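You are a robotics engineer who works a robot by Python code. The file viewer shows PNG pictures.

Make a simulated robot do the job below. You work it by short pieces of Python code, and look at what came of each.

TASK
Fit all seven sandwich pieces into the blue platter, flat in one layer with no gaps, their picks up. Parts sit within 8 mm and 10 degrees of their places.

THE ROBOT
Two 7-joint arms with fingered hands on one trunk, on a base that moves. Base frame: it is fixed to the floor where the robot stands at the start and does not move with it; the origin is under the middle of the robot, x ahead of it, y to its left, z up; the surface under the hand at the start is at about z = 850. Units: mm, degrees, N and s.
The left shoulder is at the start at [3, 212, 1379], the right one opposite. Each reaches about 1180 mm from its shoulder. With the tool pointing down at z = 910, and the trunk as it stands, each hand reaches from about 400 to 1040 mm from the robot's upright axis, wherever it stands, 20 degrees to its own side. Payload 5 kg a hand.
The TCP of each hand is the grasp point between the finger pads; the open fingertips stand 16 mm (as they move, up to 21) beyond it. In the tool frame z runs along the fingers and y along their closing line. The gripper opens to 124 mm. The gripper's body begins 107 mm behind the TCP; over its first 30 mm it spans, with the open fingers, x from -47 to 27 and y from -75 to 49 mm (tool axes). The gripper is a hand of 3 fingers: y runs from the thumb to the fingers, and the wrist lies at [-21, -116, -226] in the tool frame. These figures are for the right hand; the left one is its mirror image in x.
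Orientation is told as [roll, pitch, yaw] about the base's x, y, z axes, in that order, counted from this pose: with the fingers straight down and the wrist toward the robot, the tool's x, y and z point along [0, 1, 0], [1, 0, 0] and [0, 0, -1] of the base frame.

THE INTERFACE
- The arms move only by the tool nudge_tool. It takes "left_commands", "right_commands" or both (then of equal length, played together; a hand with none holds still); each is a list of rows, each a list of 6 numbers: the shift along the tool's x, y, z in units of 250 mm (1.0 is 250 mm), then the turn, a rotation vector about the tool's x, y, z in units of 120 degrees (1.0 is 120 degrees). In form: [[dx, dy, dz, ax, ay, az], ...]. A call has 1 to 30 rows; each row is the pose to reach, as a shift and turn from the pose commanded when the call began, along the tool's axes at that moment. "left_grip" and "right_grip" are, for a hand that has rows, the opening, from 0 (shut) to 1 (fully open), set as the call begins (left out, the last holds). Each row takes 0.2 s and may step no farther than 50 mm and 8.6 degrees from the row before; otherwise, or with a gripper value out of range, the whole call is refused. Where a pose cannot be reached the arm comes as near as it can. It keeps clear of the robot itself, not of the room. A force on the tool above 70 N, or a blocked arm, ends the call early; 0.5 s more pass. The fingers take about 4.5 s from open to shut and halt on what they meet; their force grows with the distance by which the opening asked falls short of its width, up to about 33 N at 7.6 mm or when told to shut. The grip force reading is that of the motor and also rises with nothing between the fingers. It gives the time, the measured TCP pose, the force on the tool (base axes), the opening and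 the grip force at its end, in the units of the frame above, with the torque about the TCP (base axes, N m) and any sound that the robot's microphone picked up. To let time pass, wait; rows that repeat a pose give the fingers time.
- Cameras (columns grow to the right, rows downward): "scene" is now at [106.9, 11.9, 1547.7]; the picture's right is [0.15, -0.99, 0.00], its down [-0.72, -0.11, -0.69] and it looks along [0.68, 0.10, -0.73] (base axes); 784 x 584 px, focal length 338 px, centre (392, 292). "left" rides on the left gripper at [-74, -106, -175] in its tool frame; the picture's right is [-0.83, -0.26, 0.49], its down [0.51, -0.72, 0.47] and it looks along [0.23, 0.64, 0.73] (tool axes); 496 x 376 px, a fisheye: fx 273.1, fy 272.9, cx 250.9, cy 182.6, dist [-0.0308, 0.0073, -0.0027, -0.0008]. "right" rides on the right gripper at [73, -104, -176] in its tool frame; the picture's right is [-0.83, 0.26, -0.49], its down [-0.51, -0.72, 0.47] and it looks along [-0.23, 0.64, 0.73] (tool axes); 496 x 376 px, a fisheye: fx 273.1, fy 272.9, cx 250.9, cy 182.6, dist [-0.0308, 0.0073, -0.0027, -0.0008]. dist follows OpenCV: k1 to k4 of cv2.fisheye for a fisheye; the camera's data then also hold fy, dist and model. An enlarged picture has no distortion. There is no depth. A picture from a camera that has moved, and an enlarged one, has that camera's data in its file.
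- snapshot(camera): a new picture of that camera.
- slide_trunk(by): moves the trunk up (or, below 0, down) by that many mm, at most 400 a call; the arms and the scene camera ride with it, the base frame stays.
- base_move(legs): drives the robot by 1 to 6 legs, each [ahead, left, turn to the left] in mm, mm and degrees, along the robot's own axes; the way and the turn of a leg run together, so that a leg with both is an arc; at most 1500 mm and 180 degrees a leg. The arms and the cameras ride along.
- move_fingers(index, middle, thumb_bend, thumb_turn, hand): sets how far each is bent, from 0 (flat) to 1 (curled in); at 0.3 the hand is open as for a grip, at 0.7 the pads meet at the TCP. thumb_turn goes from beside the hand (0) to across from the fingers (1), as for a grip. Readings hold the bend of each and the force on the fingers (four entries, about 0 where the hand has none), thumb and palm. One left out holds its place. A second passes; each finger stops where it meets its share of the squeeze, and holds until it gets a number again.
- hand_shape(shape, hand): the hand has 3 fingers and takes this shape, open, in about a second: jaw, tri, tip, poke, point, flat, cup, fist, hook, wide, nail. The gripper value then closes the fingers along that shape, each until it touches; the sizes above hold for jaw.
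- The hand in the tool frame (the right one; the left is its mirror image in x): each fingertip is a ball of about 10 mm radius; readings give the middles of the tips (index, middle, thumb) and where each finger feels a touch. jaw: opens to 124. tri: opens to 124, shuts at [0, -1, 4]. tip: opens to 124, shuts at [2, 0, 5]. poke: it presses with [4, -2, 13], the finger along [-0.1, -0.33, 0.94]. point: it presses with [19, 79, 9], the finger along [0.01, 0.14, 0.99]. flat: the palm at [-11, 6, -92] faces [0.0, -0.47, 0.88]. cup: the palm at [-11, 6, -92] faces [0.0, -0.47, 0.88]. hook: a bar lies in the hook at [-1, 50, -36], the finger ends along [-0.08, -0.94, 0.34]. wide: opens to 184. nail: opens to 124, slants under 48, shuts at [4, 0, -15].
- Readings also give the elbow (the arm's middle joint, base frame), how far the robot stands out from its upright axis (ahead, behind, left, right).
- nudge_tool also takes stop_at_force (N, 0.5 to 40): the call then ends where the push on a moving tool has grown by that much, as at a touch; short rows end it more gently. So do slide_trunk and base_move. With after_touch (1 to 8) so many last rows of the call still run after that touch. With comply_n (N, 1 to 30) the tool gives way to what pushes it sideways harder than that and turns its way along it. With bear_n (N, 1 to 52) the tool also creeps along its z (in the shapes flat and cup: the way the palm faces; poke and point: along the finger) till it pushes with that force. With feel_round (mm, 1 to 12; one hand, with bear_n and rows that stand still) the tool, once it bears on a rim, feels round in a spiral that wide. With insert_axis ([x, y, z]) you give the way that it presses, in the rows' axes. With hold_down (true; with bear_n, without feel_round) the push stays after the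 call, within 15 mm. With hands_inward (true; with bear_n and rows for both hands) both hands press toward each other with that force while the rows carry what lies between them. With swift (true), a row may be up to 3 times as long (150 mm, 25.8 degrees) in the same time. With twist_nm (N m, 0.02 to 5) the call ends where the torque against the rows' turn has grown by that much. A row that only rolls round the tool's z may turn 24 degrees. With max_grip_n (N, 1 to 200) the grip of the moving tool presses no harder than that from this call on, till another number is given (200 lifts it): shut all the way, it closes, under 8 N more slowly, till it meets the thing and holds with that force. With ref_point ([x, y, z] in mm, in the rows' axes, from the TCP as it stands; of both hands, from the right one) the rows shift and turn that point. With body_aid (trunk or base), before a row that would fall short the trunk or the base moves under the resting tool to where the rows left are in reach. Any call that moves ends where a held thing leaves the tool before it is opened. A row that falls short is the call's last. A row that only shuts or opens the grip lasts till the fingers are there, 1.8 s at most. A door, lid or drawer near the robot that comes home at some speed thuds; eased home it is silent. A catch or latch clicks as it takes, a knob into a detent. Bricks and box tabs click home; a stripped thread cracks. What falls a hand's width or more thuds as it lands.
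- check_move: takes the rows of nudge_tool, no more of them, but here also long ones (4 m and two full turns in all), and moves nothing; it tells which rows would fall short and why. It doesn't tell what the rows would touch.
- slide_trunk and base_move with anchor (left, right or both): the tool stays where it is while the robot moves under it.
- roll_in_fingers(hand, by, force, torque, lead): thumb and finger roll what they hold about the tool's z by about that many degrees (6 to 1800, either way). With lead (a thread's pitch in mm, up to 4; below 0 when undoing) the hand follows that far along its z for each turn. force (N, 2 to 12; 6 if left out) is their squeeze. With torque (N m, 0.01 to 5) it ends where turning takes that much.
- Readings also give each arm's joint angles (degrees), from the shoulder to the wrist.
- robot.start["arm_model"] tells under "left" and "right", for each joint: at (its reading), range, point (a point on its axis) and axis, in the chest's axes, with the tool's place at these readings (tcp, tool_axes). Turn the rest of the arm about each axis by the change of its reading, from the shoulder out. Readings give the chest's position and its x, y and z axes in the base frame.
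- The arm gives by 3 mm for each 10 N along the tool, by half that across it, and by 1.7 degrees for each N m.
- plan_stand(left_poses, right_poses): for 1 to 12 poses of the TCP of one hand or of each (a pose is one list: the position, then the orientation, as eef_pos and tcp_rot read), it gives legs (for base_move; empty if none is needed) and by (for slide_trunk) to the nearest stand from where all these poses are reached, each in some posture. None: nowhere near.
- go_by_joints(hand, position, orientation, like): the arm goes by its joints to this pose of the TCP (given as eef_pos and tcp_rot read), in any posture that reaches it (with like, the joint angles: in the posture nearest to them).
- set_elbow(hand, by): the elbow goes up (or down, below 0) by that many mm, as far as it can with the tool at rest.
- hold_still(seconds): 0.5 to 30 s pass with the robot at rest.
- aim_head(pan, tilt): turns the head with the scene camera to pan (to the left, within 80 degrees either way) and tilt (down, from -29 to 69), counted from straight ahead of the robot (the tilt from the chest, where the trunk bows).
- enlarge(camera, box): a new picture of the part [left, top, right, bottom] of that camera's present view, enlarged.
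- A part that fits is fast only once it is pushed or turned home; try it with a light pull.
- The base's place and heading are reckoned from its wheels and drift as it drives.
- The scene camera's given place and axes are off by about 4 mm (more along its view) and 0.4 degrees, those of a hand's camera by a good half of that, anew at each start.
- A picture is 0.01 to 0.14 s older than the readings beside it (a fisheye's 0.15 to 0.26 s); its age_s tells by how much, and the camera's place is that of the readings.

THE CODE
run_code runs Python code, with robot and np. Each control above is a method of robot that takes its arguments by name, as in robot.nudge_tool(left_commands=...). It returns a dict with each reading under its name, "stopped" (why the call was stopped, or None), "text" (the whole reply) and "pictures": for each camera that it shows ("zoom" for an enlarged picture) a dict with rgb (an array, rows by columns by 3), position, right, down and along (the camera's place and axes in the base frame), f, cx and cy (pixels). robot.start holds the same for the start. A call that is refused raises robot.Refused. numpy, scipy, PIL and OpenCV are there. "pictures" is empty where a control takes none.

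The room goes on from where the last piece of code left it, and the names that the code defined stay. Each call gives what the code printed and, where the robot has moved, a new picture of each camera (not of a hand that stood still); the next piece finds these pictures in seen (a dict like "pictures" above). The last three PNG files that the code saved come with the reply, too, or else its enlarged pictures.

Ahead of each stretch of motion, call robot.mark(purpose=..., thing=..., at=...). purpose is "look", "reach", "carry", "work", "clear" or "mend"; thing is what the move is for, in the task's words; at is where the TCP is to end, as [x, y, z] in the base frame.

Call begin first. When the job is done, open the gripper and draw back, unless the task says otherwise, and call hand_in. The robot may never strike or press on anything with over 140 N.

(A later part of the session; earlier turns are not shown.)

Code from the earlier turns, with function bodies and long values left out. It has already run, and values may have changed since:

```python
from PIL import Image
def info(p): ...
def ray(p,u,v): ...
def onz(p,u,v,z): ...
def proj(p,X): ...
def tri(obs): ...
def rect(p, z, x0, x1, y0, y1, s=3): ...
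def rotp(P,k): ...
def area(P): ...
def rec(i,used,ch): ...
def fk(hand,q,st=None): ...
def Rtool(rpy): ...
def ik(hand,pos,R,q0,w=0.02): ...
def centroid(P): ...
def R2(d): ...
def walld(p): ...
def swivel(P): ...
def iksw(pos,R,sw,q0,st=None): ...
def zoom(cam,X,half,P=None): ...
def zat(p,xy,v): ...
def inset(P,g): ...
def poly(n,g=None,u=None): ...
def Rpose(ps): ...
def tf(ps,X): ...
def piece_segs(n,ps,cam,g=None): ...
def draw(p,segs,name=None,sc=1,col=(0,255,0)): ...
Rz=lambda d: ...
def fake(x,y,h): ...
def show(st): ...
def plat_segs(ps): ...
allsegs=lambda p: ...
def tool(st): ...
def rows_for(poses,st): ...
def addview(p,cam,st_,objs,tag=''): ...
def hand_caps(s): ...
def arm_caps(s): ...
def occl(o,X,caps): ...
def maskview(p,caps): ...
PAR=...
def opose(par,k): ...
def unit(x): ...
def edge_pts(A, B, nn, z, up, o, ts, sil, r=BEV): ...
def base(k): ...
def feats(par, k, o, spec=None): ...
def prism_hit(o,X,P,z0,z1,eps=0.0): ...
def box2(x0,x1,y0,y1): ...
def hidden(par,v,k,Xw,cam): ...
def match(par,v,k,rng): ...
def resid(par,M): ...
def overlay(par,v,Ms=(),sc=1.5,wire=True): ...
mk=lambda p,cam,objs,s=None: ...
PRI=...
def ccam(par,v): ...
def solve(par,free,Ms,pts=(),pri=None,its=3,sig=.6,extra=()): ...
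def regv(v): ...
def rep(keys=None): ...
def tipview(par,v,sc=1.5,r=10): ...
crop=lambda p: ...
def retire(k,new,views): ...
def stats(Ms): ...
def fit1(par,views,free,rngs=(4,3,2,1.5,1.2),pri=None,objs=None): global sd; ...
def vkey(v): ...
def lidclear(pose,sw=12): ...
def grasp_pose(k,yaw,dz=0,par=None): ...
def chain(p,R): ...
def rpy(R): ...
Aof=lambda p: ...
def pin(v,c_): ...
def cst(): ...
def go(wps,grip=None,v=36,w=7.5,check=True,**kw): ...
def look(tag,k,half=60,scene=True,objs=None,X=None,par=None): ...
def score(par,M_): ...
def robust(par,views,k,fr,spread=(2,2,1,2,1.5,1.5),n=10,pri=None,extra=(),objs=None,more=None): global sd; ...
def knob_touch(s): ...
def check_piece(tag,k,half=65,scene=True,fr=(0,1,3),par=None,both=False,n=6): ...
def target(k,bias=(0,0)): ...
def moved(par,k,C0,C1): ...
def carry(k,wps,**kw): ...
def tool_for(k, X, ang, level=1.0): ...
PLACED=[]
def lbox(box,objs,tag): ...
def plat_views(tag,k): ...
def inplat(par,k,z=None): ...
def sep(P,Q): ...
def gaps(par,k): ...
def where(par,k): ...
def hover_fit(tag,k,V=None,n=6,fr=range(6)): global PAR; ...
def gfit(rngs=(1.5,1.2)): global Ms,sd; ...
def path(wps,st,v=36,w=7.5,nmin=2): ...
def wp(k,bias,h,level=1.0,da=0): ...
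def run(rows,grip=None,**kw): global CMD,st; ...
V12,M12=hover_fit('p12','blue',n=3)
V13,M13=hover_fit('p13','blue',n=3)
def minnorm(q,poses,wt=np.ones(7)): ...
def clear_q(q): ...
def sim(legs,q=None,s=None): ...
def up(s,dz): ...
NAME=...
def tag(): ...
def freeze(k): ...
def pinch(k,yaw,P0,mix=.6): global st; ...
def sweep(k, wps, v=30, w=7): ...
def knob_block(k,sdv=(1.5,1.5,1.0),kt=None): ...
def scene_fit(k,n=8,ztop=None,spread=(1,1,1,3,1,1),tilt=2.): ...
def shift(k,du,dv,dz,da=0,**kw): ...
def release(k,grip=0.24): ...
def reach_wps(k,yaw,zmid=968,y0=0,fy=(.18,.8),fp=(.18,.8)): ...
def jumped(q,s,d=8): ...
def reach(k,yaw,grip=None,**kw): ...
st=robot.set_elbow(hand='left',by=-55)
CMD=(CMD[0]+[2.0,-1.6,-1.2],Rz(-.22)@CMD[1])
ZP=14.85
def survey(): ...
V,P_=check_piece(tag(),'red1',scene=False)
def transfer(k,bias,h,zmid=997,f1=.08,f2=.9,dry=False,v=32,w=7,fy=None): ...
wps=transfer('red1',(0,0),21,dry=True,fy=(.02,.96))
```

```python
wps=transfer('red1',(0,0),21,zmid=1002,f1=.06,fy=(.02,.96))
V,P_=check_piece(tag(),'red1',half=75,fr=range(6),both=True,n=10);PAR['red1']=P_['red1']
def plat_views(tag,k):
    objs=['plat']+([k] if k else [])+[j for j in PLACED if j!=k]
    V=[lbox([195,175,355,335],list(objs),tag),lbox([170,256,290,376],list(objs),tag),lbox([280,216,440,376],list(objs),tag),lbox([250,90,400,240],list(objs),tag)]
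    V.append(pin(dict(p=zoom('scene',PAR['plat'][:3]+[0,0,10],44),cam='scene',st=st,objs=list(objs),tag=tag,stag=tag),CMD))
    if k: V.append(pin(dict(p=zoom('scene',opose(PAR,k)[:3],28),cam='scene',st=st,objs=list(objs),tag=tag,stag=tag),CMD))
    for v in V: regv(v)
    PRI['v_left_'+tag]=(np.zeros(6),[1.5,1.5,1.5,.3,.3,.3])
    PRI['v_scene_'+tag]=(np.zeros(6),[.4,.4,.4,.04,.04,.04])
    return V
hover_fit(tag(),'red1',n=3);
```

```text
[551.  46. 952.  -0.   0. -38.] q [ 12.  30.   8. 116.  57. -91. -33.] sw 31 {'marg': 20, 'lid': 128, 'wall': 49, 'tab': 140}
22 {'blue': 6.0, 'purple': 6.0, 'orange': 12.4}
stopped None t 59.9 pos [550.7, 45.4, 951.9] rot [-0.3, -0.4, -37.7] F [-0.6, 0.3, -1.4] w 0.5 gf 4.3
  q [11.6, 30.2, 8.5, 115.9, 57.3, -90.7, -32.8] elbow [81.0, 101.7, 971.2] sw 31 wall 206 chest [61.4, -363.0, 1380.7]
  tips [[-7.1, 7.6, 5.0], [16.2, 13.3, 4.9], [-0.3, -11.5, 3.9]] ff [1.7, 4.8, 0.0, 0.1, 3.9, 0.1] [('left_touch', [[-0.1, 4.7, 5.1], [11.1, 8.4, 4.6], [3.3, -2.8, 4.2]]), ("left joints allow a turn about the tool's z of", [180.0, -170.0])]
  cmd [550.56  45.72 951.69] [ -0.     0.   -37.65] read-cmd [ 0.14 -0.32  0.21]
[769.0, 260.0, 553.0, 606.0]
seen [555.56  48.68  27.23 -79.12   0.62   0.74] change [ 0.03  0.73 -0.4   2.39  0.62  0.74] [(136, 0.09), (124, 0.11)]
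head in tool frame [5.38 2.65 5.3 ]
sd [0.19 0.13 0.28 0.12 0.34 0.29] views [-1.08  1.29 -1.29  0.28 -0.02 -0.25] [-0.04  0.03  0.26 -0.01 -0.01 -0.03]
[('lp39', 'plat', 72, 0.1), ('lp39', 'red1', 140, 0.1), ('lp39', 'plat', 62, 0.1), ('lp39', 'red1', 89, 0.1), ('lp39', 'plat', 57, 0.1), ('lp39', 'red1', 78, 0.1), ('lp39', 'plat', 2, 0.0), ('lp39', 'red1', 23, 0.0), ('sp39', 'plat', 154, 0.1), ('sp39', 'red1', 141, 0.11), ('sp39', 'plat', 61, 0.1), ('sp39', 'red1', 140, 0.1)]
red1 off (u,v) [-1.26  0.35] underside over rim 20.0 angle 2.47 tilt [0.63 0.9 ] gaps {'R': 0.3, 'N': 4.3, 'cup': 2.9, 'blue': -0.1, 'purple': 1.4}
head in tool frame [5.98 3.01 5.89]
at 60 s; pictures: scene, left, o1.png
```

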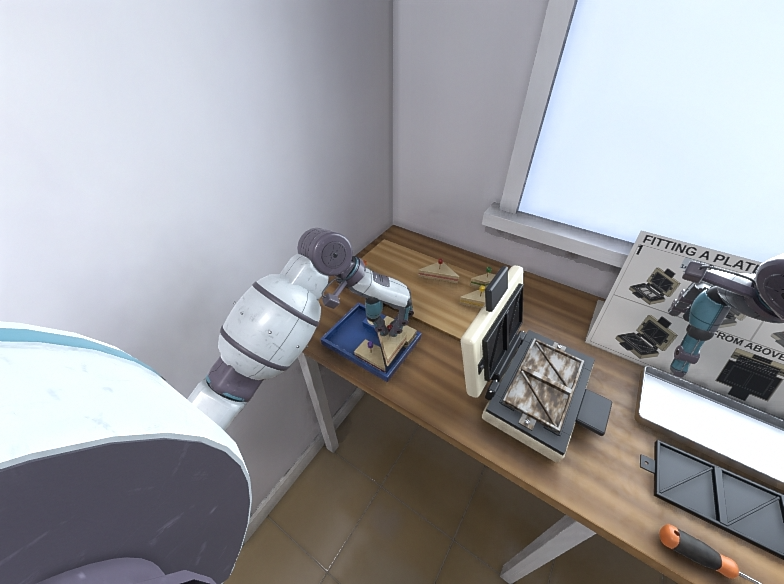

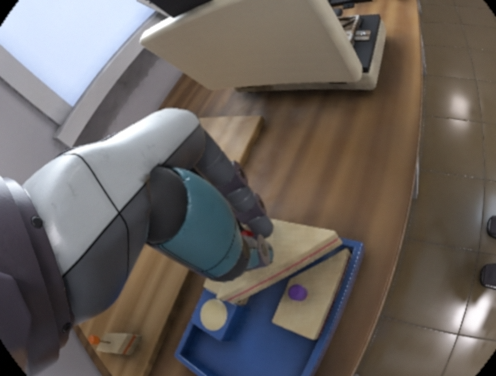

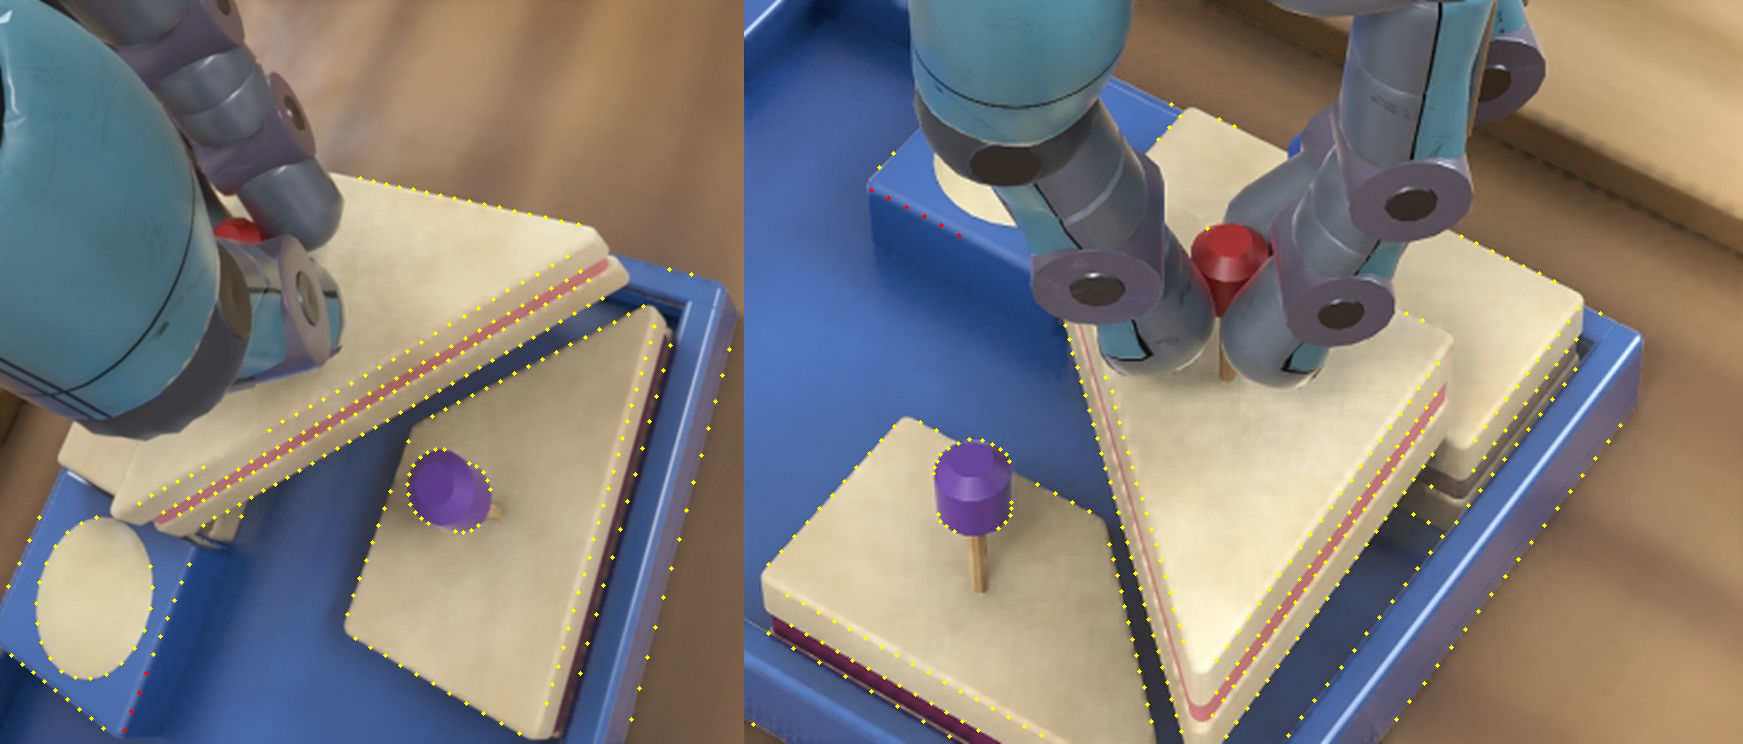

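```python
def mingap(k): return min(gaps(PAR,k).values())
def insert(k,b0,b1,h1=17,level=.7,need=.6):
    carry(k,[wp(k,b0,h1,level)],w=4)
    hover_fit(tag(),k,n=3)
    if mingap(k)<need: print('NOT INSERTED');return False
    lower(k,b0,b1,h1);return True
def lower(k,b0,b1,h1=17):
    carry(k,[wp(k,b0,h1-5,0),wp(k,b0,-3,0),wp(k,b1,-10,0),wp(k,b1,-12.8,0)],v=5,stop_at_force=3)
    hover_fit(tag(),k,n=3)
insert('red1',(0,-0.2),(0.5,0.3))
```

```text
stopped None t 61.0 pos [549.5, 46.2, 948.9] rot [-0.2, -0.9, -40.1] F [0.0, -0.2, -1.8] w 0.5 gf 4.1
  q [11.5, 30.6, 8.4, 115.1, 59.1, -90.6, -35.3] elbow [76.7, 105.7, 976.4] sw 32 wall 202 chest [61.3, -362.8, 1380.7]
  tips [[-7.1, 7.6, 5.0], [16.2, 13.3, 4.9], [-0.3, -11.5, 3.9]] ff [1.7, 4.8, 0.1, 0.0, 4.0, 0.1] [('left_touch', [[-0.3, 5.0, 6.0], [11.3, 7.7, 5.4], [2.9, -2.7, 4.0]]), ("left joints allow a turn about the tool's z of", [180.0, -170.0])]
  cmd [549.39  45.15 948.65] [  0.02  -0.77 -40.12] read-cmd [0.11 1.05 0.25]
sd [0.19 0.12 0.27 0.12 0.34 0.28] views [-1.51  0.78 -1.28  0.02  0.06 -0.38] [-0.08 -0.01  0.25 -0.01 -0.   -0.02]
[('lp40', 'plat', 70, 0.1), ('lp40', 'red1', 141, 0.1), ('lp40', 'plat', 61, 0.1), ('lp40', 'red1', 90, 0.1), ('lp40', 'plat', 58, 0.1), ('lp40', 'red1', 78, 0.1), ('lp40', 'plat', 2, 0.05), ('lp40', 'red1', 23, 0.1), ('sp40', 'plat', 150, 0.1), ('sp40', 'red1', 138, 0.1), ('sp40', 'plat', 59, 0.1), ('sp40', 'red1', 137, 0.1)]
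red1 off (u,v) [-0.72 -1.08] underside over rim 17.8 angle 0.06 tilt [0.05 0.93] gaps {'R': 2.3, 'N': 1.5, 'cup': 1.8, 'blue': 2.4, 'purple': 0.5}
head in tool frame [6.32 2.3  5.11]
NOT INSERTED
at 61 s; pictures: scene, left, o1.png
```

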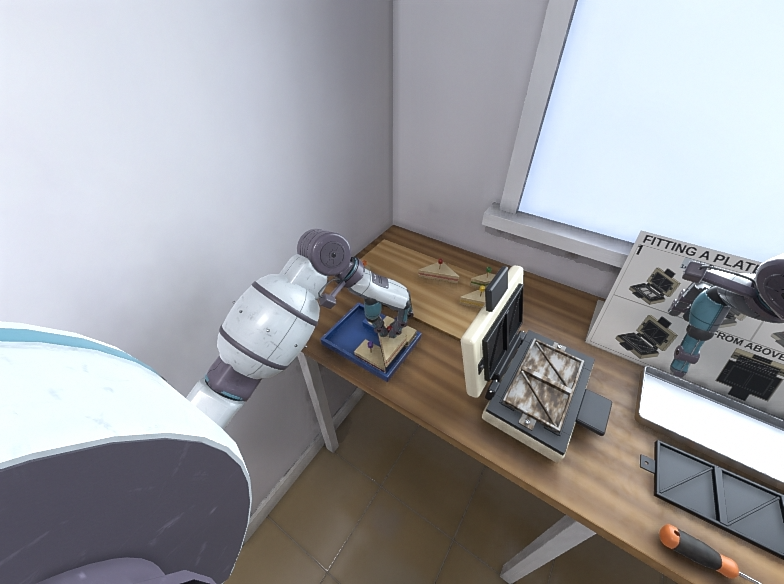

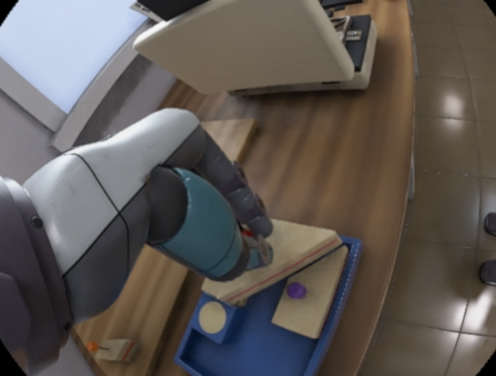

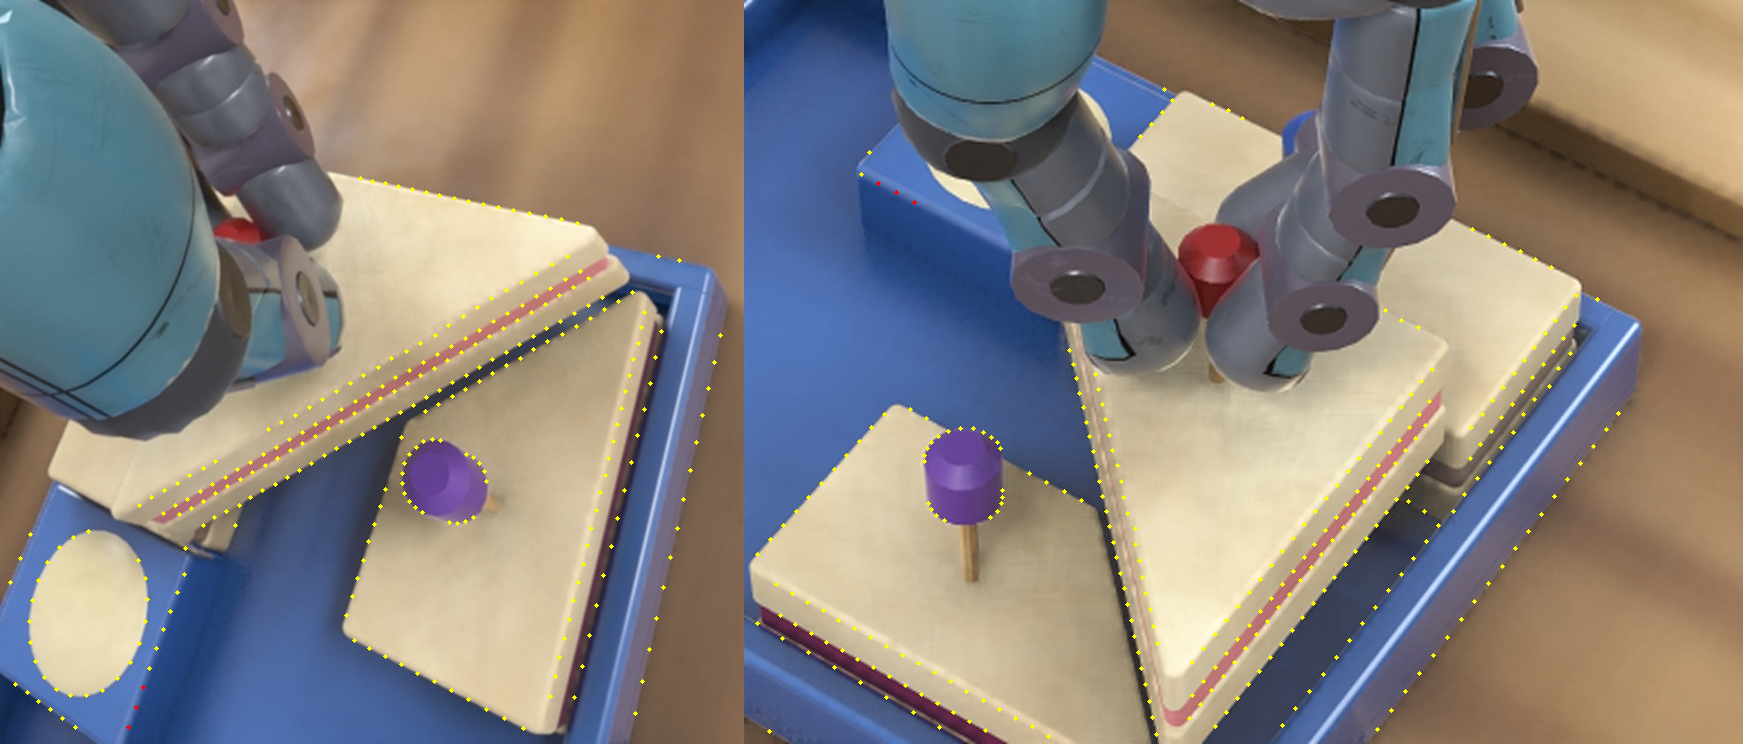

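```python
def lower(k,b0,b1,h1=17):
    carry(k,[wp(k,b0,h1-2,0),wp(k,b0,-3,0),wp(k,b1,-10,0),wp(k,b1,-12.8,0)],v=5,stop_at_force=3)
    hover_fit(tag(),k,n=3)
lower('red1',(0,-0.2),(0.5,0.3))
```

```text
stopped None t 63.2 pos [549.9, 44.5, 918.0] rot [-0.2, -0.9, -40.1] F [0.4, -0.2, 0.6] w 0.6 gf 5.1
  q [10.1, 29.3, 7.9, 113.1, 57.6, -88.2, -37.9] elbow [70.3, 93.6, 968.2] sw 32 wall 213 chest [61.1, -362.9, 1380.8]
  tips [[-7.1, 7.6, 5.0], [16.2, 13.3, 4.9], [-0.3, -11.5, 3.9]] ff [1.7, 5.3, 0.0, 0.1, 4.2, 0.0] [('left_touch', [[0.3, 4.2, 5.1], [10.8, 8.2, 5.3], [2.0, -2.7, 5.0]]), ("left joints allow a turn about the tool's z of", [170.0, -180.0])]
  cmd [550.93  44.15 918.07] [  0.02  -0.77 -40.18] read-cmd [-1.03  0.35 -0.07]
sd [0.3  0.12 0.34 0.16 0.53 0.4 ] views [-1.55  0.64 -1.    0.21  0.17 -0.22] [ 0.03 -0.02  0.07 -0.   -0.01 -0.02]
[('lp41', 'plat', 66, 0.11), ('lp41', 'red1', 76, 0.1), ('lp41', 'plat', 60, 0.15), ('lp41', 'red1', 50, 0.1), ('lp41', 'plat', 67, 0.09), ('lp41', 'red1', 29, 0.1), ('lp41', 'plat', 17, 0.2), ('lp41', 'red1', 21, 0.1), ('sp41', 'plat', 98, 0.1), ('sp41', 'red1', 55, 0.09), ('sp41', 'plat', 57, 0.1), ('sp41', 'red1', 55, 0.08)]
red1 off (u,v) [1.67 1.07] underside over rim -12.4 angle -0.02 tilt [-0.06 -0.13] gaps {'R': -0.0, 'N': 3.6, 'cup': 3.3, 'blue': 0.2, 'purple': 3.6}
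head in tool frame [5.53 2.82 4.74]
at 63 s; pictures: scene, left, o1.png
```

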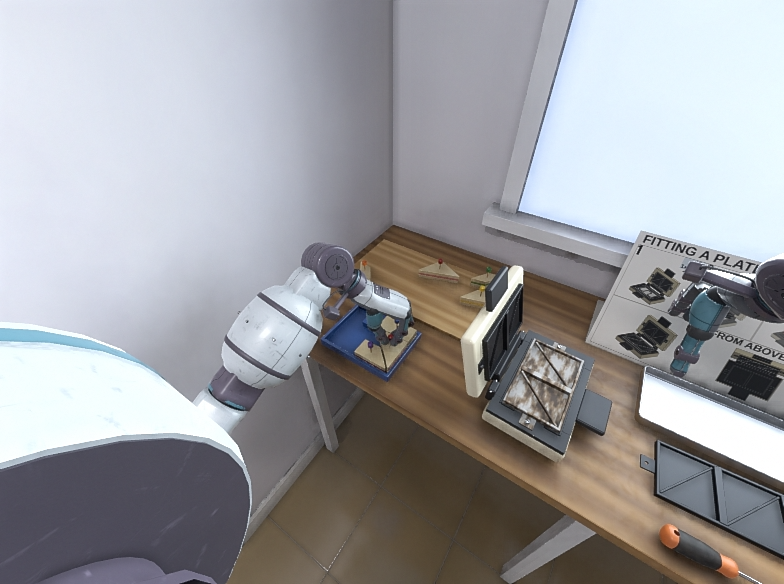

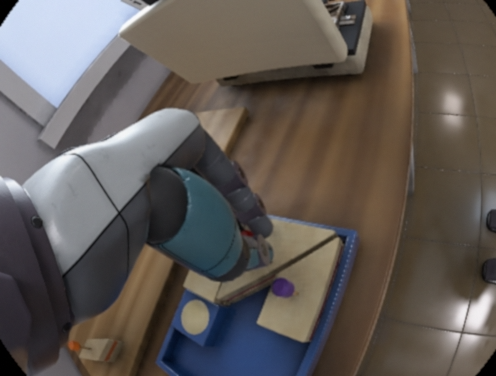

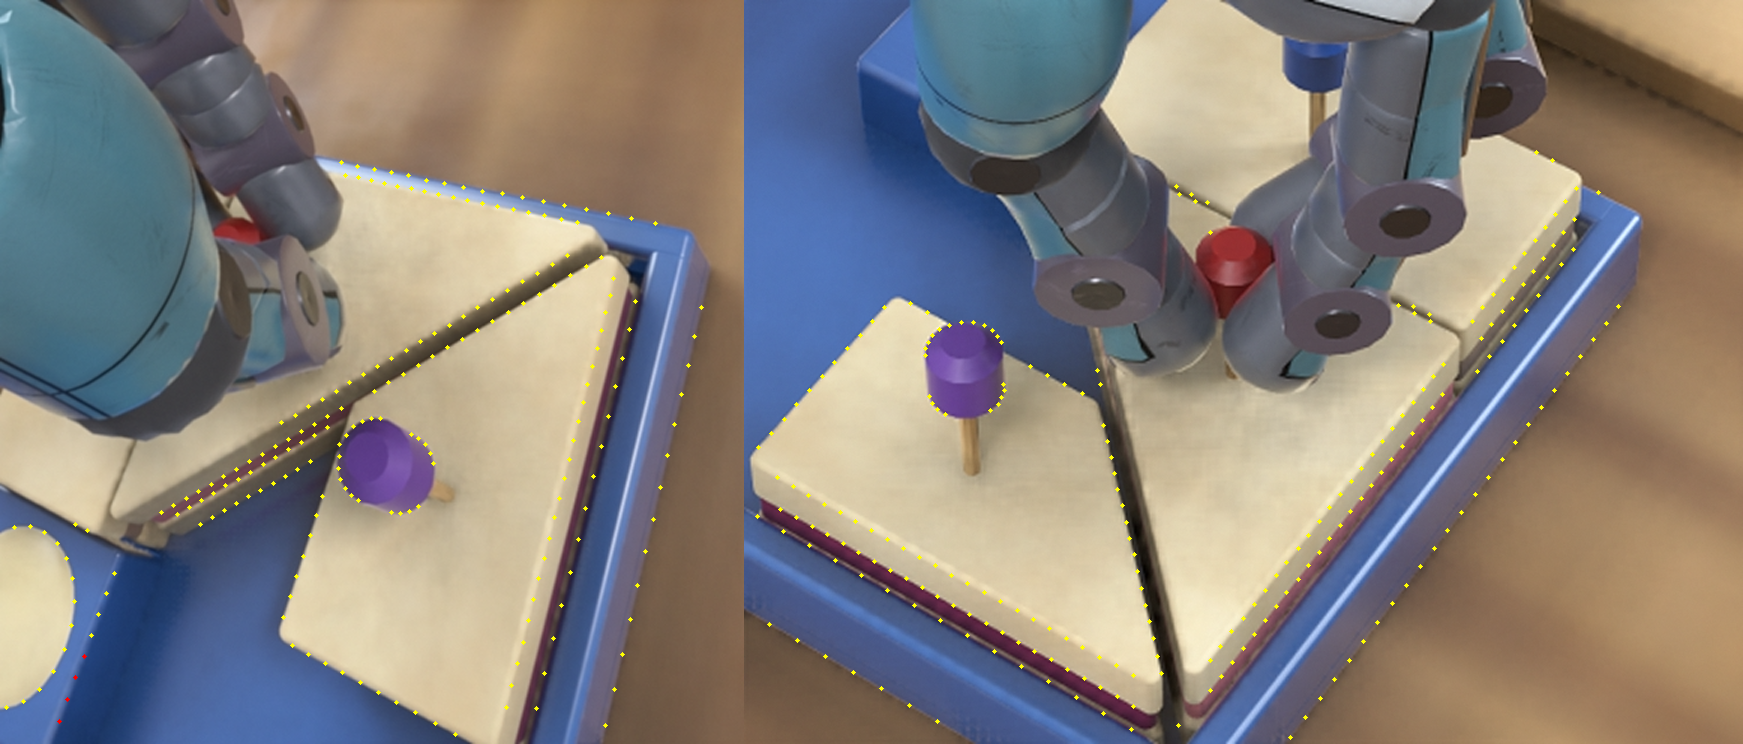

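```python
for V_,uvs,uvh in ((V13,(1005-744,292),(318,428)),(V12,(1090-744,280),(318,362))):
    X,e=tri([(ccam(PAR,V_[-1]),uvs[0]*584/744,uvs[1]*584/744),(ccam(PAR,V_[0]),uvh[0]/1.5,uvh[1]/1.5)]);p0,R=tool(V_[0]['st']);print('thumb pin',R.T@(X-p0),e,V_[0]['st']['left_fingertips'][2])
for V_,uvs in ((V13,(1492-744,277)),(V12,(1366-744,297)),(V13,(1535-744,148)),(V12,(1450-744,172))):
    o,d=ray(ccam(PAR,V_[-1]),uvs[0]*584/744,uvs[1]*584/744);p0,R=tool(V_[0]['st']);o=R.T@(o-p0);d=R.T@d;print('index pin',o+d*(-22-o[0])/d[0],V_[0]['st']['left_fingertips'][0])
c_=ccam(PAR,V13[-1]);print('mm/px',((opose(PAR,'blue')[:3]-c_['position'])@c_['along']-35)/c_['f']*584/744)
for j in PLACED: print(j,CMD[1].T@(tf(opose(PAR,j),[0,0,37.6])-CMD[0]))
```

```text
thumb pin [-13.31 -40.47 -17.87] [0.4 0.4] [0.4, -29.2, 2.8]
thumb pin [-13.95 -28.66 -15.3 ] [2.1 2.1] [-1.0, -15.1, 2.5]
index pin [-22.    36.44  -9.77] [-9.3, 26.6, 5.1]
index pin [-22.    15.64 -10.57] [-8.2, 7.3, 4.7]
index pin [-22.    42.15 -38.38] [-9.3, 26.6, 5.1]
index pin [-22.    28.48 -36.38] [-8.2, 7.3, 4.7]
mm/px 0.16046469902341562
blue [57.81 26.5  -2.91]
purple [ -9.49 -47.37  -3.93]
at 63 s; pictures: none, as the robot has not moved
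```

```python
release('red1',0.2)
hover_fit(tag(),'red1',n=2)
for yaw in (-40,-50):
    w=reach_wps('yellow',yaw)
    for d in (0,8):
        q,s=sim([w],jumped(st['left_joint angles'],cst(),d))
        X,ang=target('yellow');y2=yaw+ang-PAR['yellow'][3]-7
        sim([[grasp_pose('yellow',yaw,75),[X[0],X[1],1000,0,0,y2],[X[0],X[1],920,0,0,y2]]],jumped(q,s,d),s)
```

```text
stopped None t 64.6 pos [549.8, 44.6, 917.7] rot [-0.2, -0.9, -40.1] F [0.5, 0.0, -0.1] w 23.8 gf 0.1
  q [10.1, 29.3, 7.9, 113.1, 57.6, -88.2, -37.9] elbow [68.2, 91.4, 968.0] sw 32 wall 215 chest [61.2, -362.9, 1380.8]
  tips [[-8.2, 21.0, 4.9], [16.3, 22.5, 5.2], [0.1, -23.6, 3.8]] ff [0.0, 0.0, 0.1, 0.0, 0.1, 0.0] [('left_mean force', [0.13, -0.02, 0.34]), ('right_mean force', [0.19, 0.02, -0.02]), ("left joints allow a turn about the tool's z of", [170.0, -180.0])]
  cmd [550.93  44.15 918.07] [  0.02  -0.77 -40.18] read-cmd [-1.13  0.45 -0.37]
sd [0.21 0.11 0.26 0.18 0.3  0.26] views [-1.46  0.87 -0.77  0.21  0.19 -0.24] [ 0.07 -0.03  0.09 -0.   -0.   -0.03]
[('lp42', 'plat', 61, 0.19), ('lp42', 'red1', 42, 0.01), ('lp42', 'plat', 54, 0.1), ('lp42', 'red1', 10, 0.01), ('lp42', 'plat', 67, 0.1), ('lp42', 'red1', 28, 0.1), ('lp42', 'plat', 17, 0.2), ('lp42', 'red1', 26, 0.1), ('sp42', 'plat', 98, 0.1), ('sp42', 'red1', 91, 0.1), ('sp42', 'plat', 56, 0.1), ('sp42', 'red1', 91, 0.11)]
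red1 off (u,v) [1.53 0.95] underside over rim -12.4 angle 0.06 tilt [0.08 0.05] gaps {'R': 0.1, 'N': 3.5, 'cup': 3.1, 'blue': 0.4, 'purple': 3.5}
head in tool frame [5.54 2.86 4.76]
[847. -32. 951.   0.   0. -40.] q [ 47.  17. -12.  74.  46. -82. -39.] sw 21 {'marg': 23, 'lid': 32, 'wall': 120, 'tab': 127}
[578. 185. 920.   0.   0.  27.] q [ 11.  24.  14. 113.  17. -85.  13.] sw 25 {'marg': 21, 'lid': 37, 'wall': 132, 'tab': 131}
[847. -32. 951.   0.   0. -40.] q [ 48.  20. -17.  74.  50. -80. -37.] sw 27 {'marg': 29, 'lid': 32, 'wall': 77, 'tab': 137}
[578. 185. 920.   0.   0.  27.] q [  8.  41.   2. 113.  25. -78.  31.] sw 46 {'marg': 27, 'lid': 37, 'wall': 33, 'tab': 156}
[846. -31. 951.   0.   0. -50.] q [ 50.  18. -14.  69.  52. -85. -49.] sw 23 {'marg': 23, 'lid': 30, 'wall': 119, 'tab': 133}
[578. 185. 920.   0.   0.  17.] q [ 10.  26.  14. 112.  25. -83.   5.] sw 27 {'marg': 24, 'lid': 35, 'wall': 111, 'tab': 137}
[846. -31. 951.   0.   0. -50.] q [ 51.  20. -19.  69.  56. -82. -47.] sw 28 {'marg': 28, 'lid': 30, 'wall': 77, 'tab': 143}
[578. 185. 920.   0.   0.  17.] q [  7.  44.   3. 112.  33. -73.  22.] sw 50 {'marg': 28, 'lid': 35, 'wall': 12, 'tab': 165}
at 65 s; pictures: scene, left, o1.png
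```

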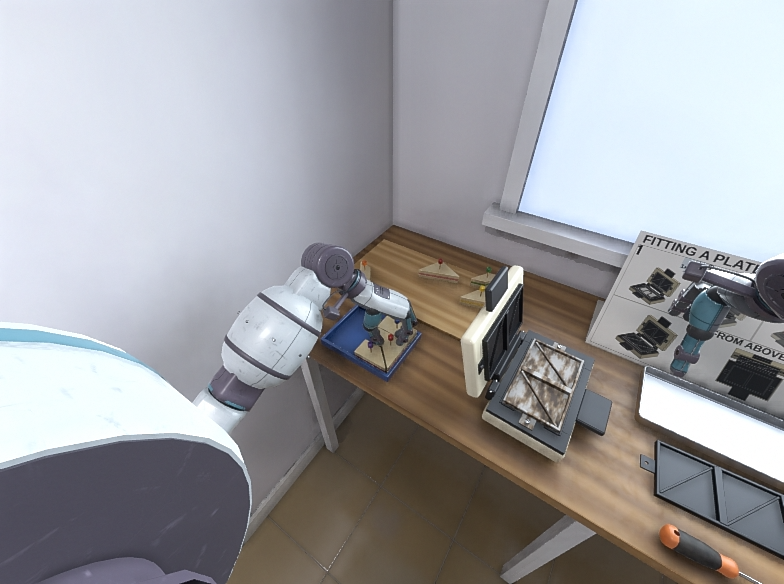

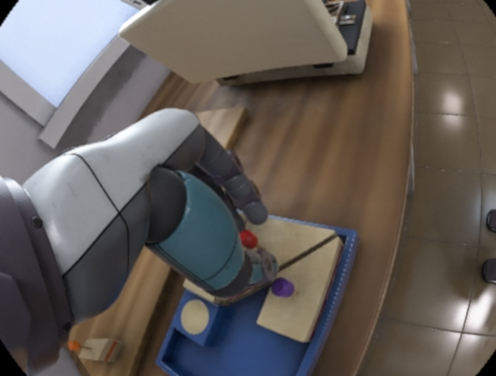

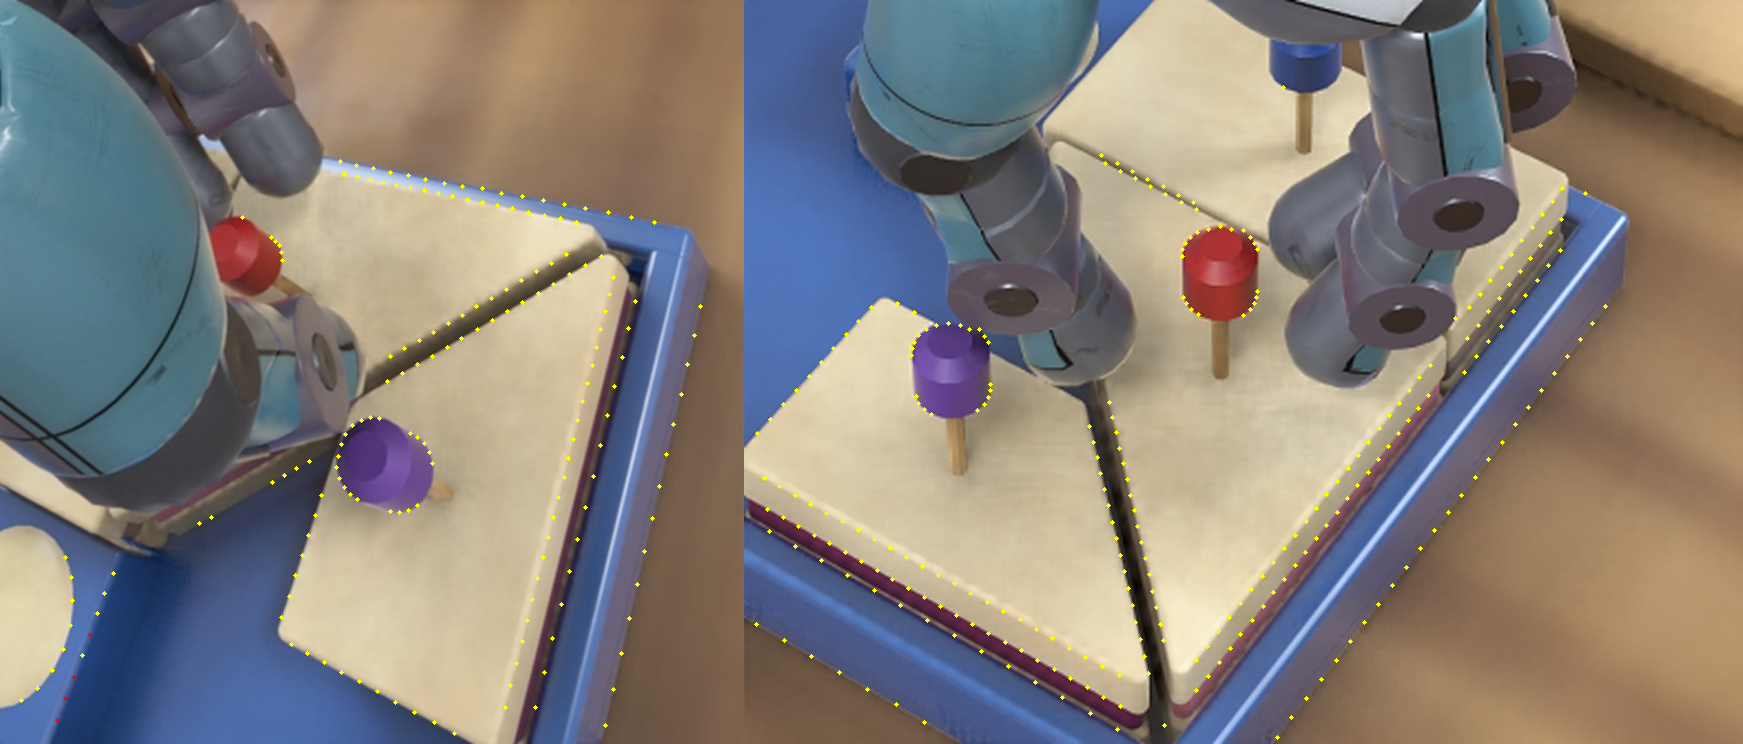

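```python
V,P_=reach('yellow',-40)
```

```text
[847. -32. 951.   0.   0. -40.] q [ 47.  17. -12.  74.  46. -82. -39.] sw 21 {'marg': 23, 'lid': 32, 'wall': 119, 'tab': 127}
stopped None t 67.9 pos [846.2, -30.4, 951.7] rot [0.1, -0.1, -39.9] F [-0.1, -0.2, 0.1] w 23.7 gf 0.0
  q [47.1, 17.2, -12.6, 73.5, 46.7, -82.0, -39.0] elbow [344.9, 33.4, 1050.6] sw 22 wall 311 chest [60.9, -362.9, 1381.0]
  tips [[-8.2, 21.0, 4.9], [16.3, 22.5, 5.2], [0.1, -23.6, 3.8]] ff [0.0, 0.0, 0.0, 0.0, 0.0, 0.1] [("left joints allow a turn about the tool's z of", [80.0, -200.0])]
  cmd [846.82 -31.94 950.67] [  0.  -0. -40.] read-cmd [-0.62  1.54  1.03]
[879.0, 260.0, 434.0, 606.0]
seen [850.18 -30.06   0.    24.48   0.     0.  ] change [-0.53 -0.74  0.   -0.09  0.    0.  ] [(124, 0.19)]
head in tool frame [ 3.6   1.37 31.5 ]
at 68 s; pictures: scene, left, o1.png
```

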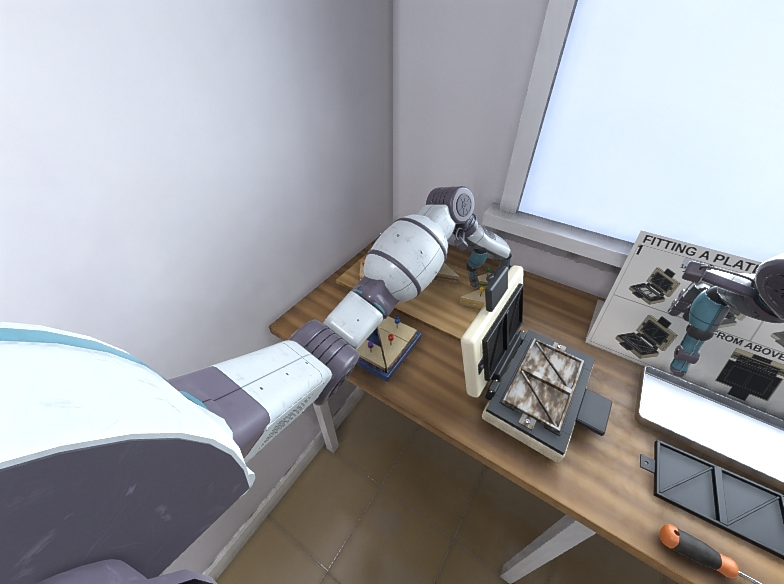

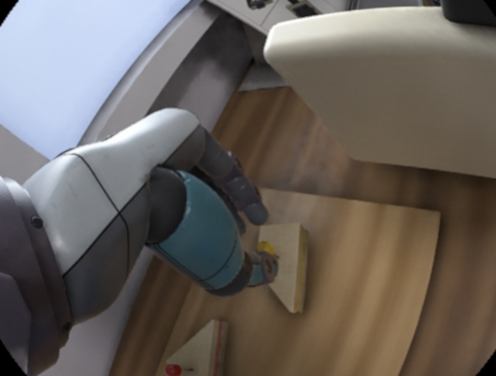

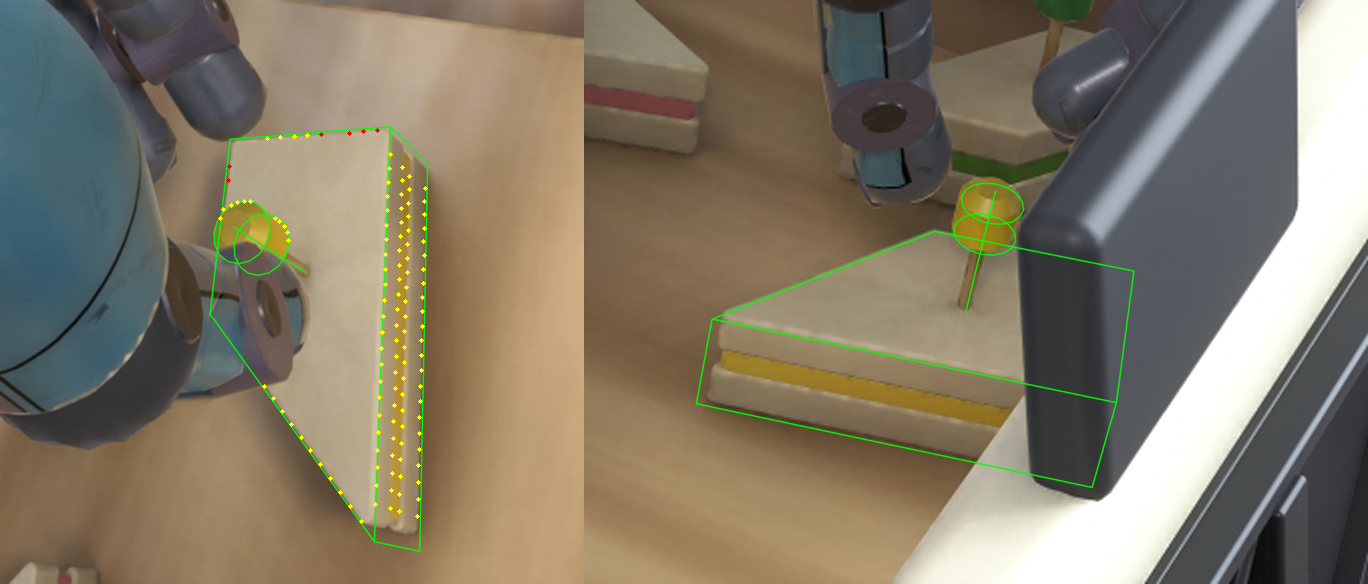

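```python
pinch('yellow',-40,P_)
wps=transfer('yellow',(-0.3,-1.0),12,dry=True,f1=.1,f2=.85,fy=(.02,.9));sim([wps],jumped(st['left_joint angles'],cst()));
```

```text
stopped None t 69.2 pos [846.3, -31.9, 925.9] rot [0.1, -0.1, -39.9] F [-0.4, 1.0, -1.3] w 24.9 gf 0.0
  q [45.9, 17.0, -12.8, 72.0, 46.6, -79.8, -40.4] elbow [341.3, 30.0, 1046.6] sw 22 wall 314 chest [60.8, -362.9, 1381.0]
  tips [[-7.5, 23.1, 6.3], [16.4, 23.5, 4.7], [0.6, -25.3, 4.1]] ff [0.0, 0.0, 0.1, 0.0, 0.0, 0.0] [("left joints allow a turn about the tool's z of", [70.0, -190.0])]
  cmd [846.5  -32.38 923.67] [  0.   0. -40.] read-cmd [-0.2   0.48  2.23]
seen [850.21 -30.14   0.    24.47   0.     0.  ] change [-0.18 -0.38  0.   -0.05  0.    0.  ] [(111, 0.1)]
head in tool frame [4.1 1.4 4.5]
stopped None t 71.3 pos [846.5, -32.0, 925.5] rot [0.1, -0.1, -39.9] F [0.0, 0.2, 1.5] w 0.0 gf 6.3
  q [45.9, 17.0, -12.8, 71.9, 46.6, -79.7, -40.5] elbow [341.3, 30.0, 1046.6] sw 22 wall 314 chest [60.8, -363.0, 1381.0]
  tips [[-7.3, 4.9, 5.1], [16.1, 12.7, 4.8], [0.1, -12.0, 3.8]] ff [3.3, 4.7, 0.0, 0.0, 5.2, 0.0] [('left_mean force', [-0.07, -0.12, 0.58]), ('left_touch', [[-1.2, 2.8, 5.5], [10.7, 7.2, 5.7], [2.3, -3.6, 3.7]]), ('right_mean force', [-0.15, -0.12, 0.03]), ("left joints allow a turn about the tool's z of", [70.0, -190.0])]
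  cmd [846.5  -32.38 923.67] [  0.   0. -40.] read-cmd [0.   0.38 1.83]
seen [851.92 -29.74  -3.14  27.62   0.     0.  ] change [ 1.71  0.41 -3.14  3.15  0.    0.  ] [(105, 0.07)]
head in tool frame [5.51 2.45 7.64]
[578. 179. 945.  -0.   0.  31.] q [ 12.  24.  13. 116.  14. -89.  18.] sw 24 {'marg': 21, 'lid': 37, 'wall': 146, 'tab': 128}
19 {'blue': 26.3}
[578. 179. 945.  -0.   0.  31.] q [ 10.  34.   7. 116.  19. -86.  28.] sw 36 {'marg': 24, 'lid': 37, 'wall': 90, 'tab': 141}
at 71 s; pictures: scene, left, o1.png
```

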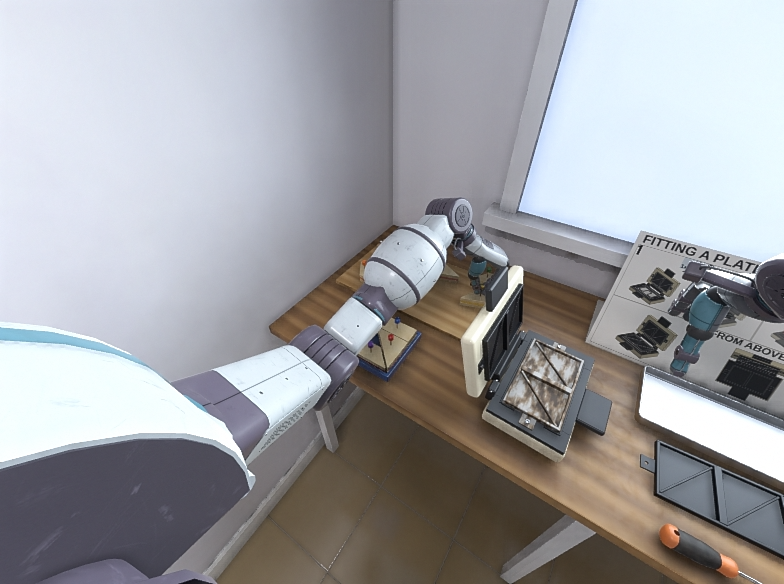

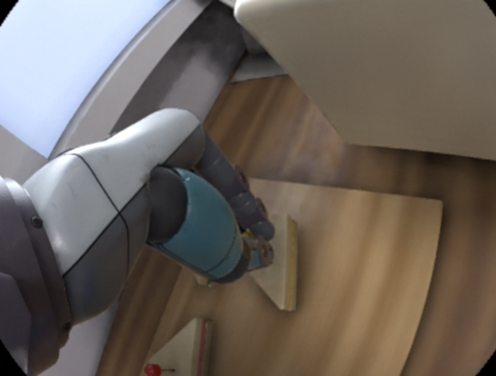

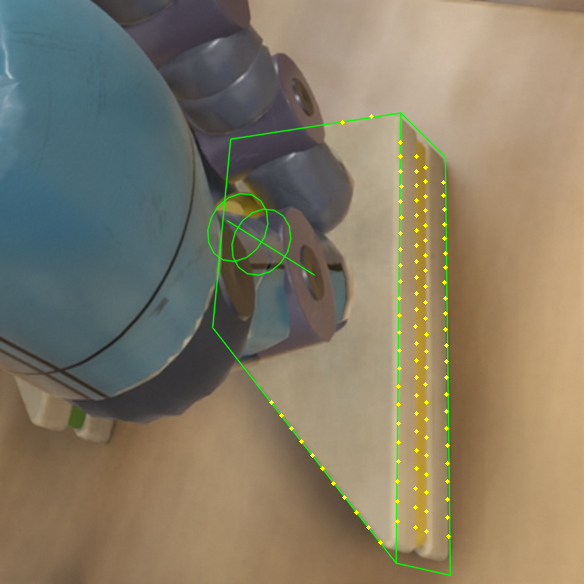

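```python
wps=transfer('yellow',(-0.3,-1.0),10,zmid=988,f1=.1,f2=.85,fy=(.02,.9))
V,P_=check_piece(tag(),'yellow',half=75,fr=range(6),both=True,n=10);PAR['yellow']=P_['yellow']
hover_fit(tag(),'yellow',n=3);
```

```text
[578. 179. 943.  -0.   0.  31.] q [ 12.  24.  13. 116.  14. -89.  18.] sw 24 {'marg': 22, 'lid': 37, 'wall': 146, 'tab': 128}
18 {'blue': 26.4}
stopped None t 75.2 pos [576.1, 180.9, 941.1] rot [-0.2, -0.1, 31.1] F [-0.1, 0.1, 0.4] w 0.0 gf 5.8
  q [12.1, 22.8, 13.6, 115.6, 13.3, -88.6, 16.7] elbow [91.4, 51.1, 948.6] sw 22 wall 258 chest [61.2, -362.9, 1380.7]
  tips [[-9.0, 4.8, 5.0], [16.1, 12.7, 4.8], [-0.2, -12.3, 4.1]] ff [2.0, 4.8, 0.1, 0.0, 5.4, 0.0] [('left_touch', [[-2.0, 3.7, 4.5], [11.7, 7.0, 4.5], [1.6, -3.5, 3.9]]), ("left joints allow a turn about the tool's z of", [220.0, -220.0])]
  cmd [577.6  179.41 943.44] [-0.    0.   30.87] read-cmd [-1.5   1.49 -2.34]
[769.0, 260.0, 518.0, 606.0]
seen [576.14 184.56  18.38 102.96  -0.48   1.85] change [-0.74 -0.83  1.76  4.47 -0.48  1.85] [(106, 0.11), (116, 0.11)]
head in tool frame [4.89 2.34 5.9 ]
sd [0.2  0.31 0.54 0.31 0.4  0.68] views [-0.81  2.03  0.84 -0.03  0.04 -0.36] [ 0.    0.02  0.05 -0.01 -0.   -0.02]
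[('lp47', 'plat', 69, 0.1), ('lp47', 'yellow', 105, 0.1), ('lp47', 'plat', 27, 0.1), ('lp47', 'yellow', 63, 0.1), ('lp47', 'plat', 85, 0.1), ('lp47', 'yellow', 94, 0.2), ('lp47', 'plat', 36, 0.1), ('lp47', 'yellow', 30, 0.2), ('sp47', 'plat', 152, 0.1), ('sp47', 'yellow', 114, 0.1), ('sp47', 'plat', 60, 0.1), ('sp47', 'yellow', 114, 0.1)]
yellow off (u,v) [-0.99 -2.92] underside over rim 8.8 angle 3.92 tilt [-0.38  0.28] gaps {'L': -1.8, 'F': 3.2, 'cup': 1.1}
head in tool frame [7.06 1.38 8.86]
at 75 s; pictures: scene, left, o1.png
```

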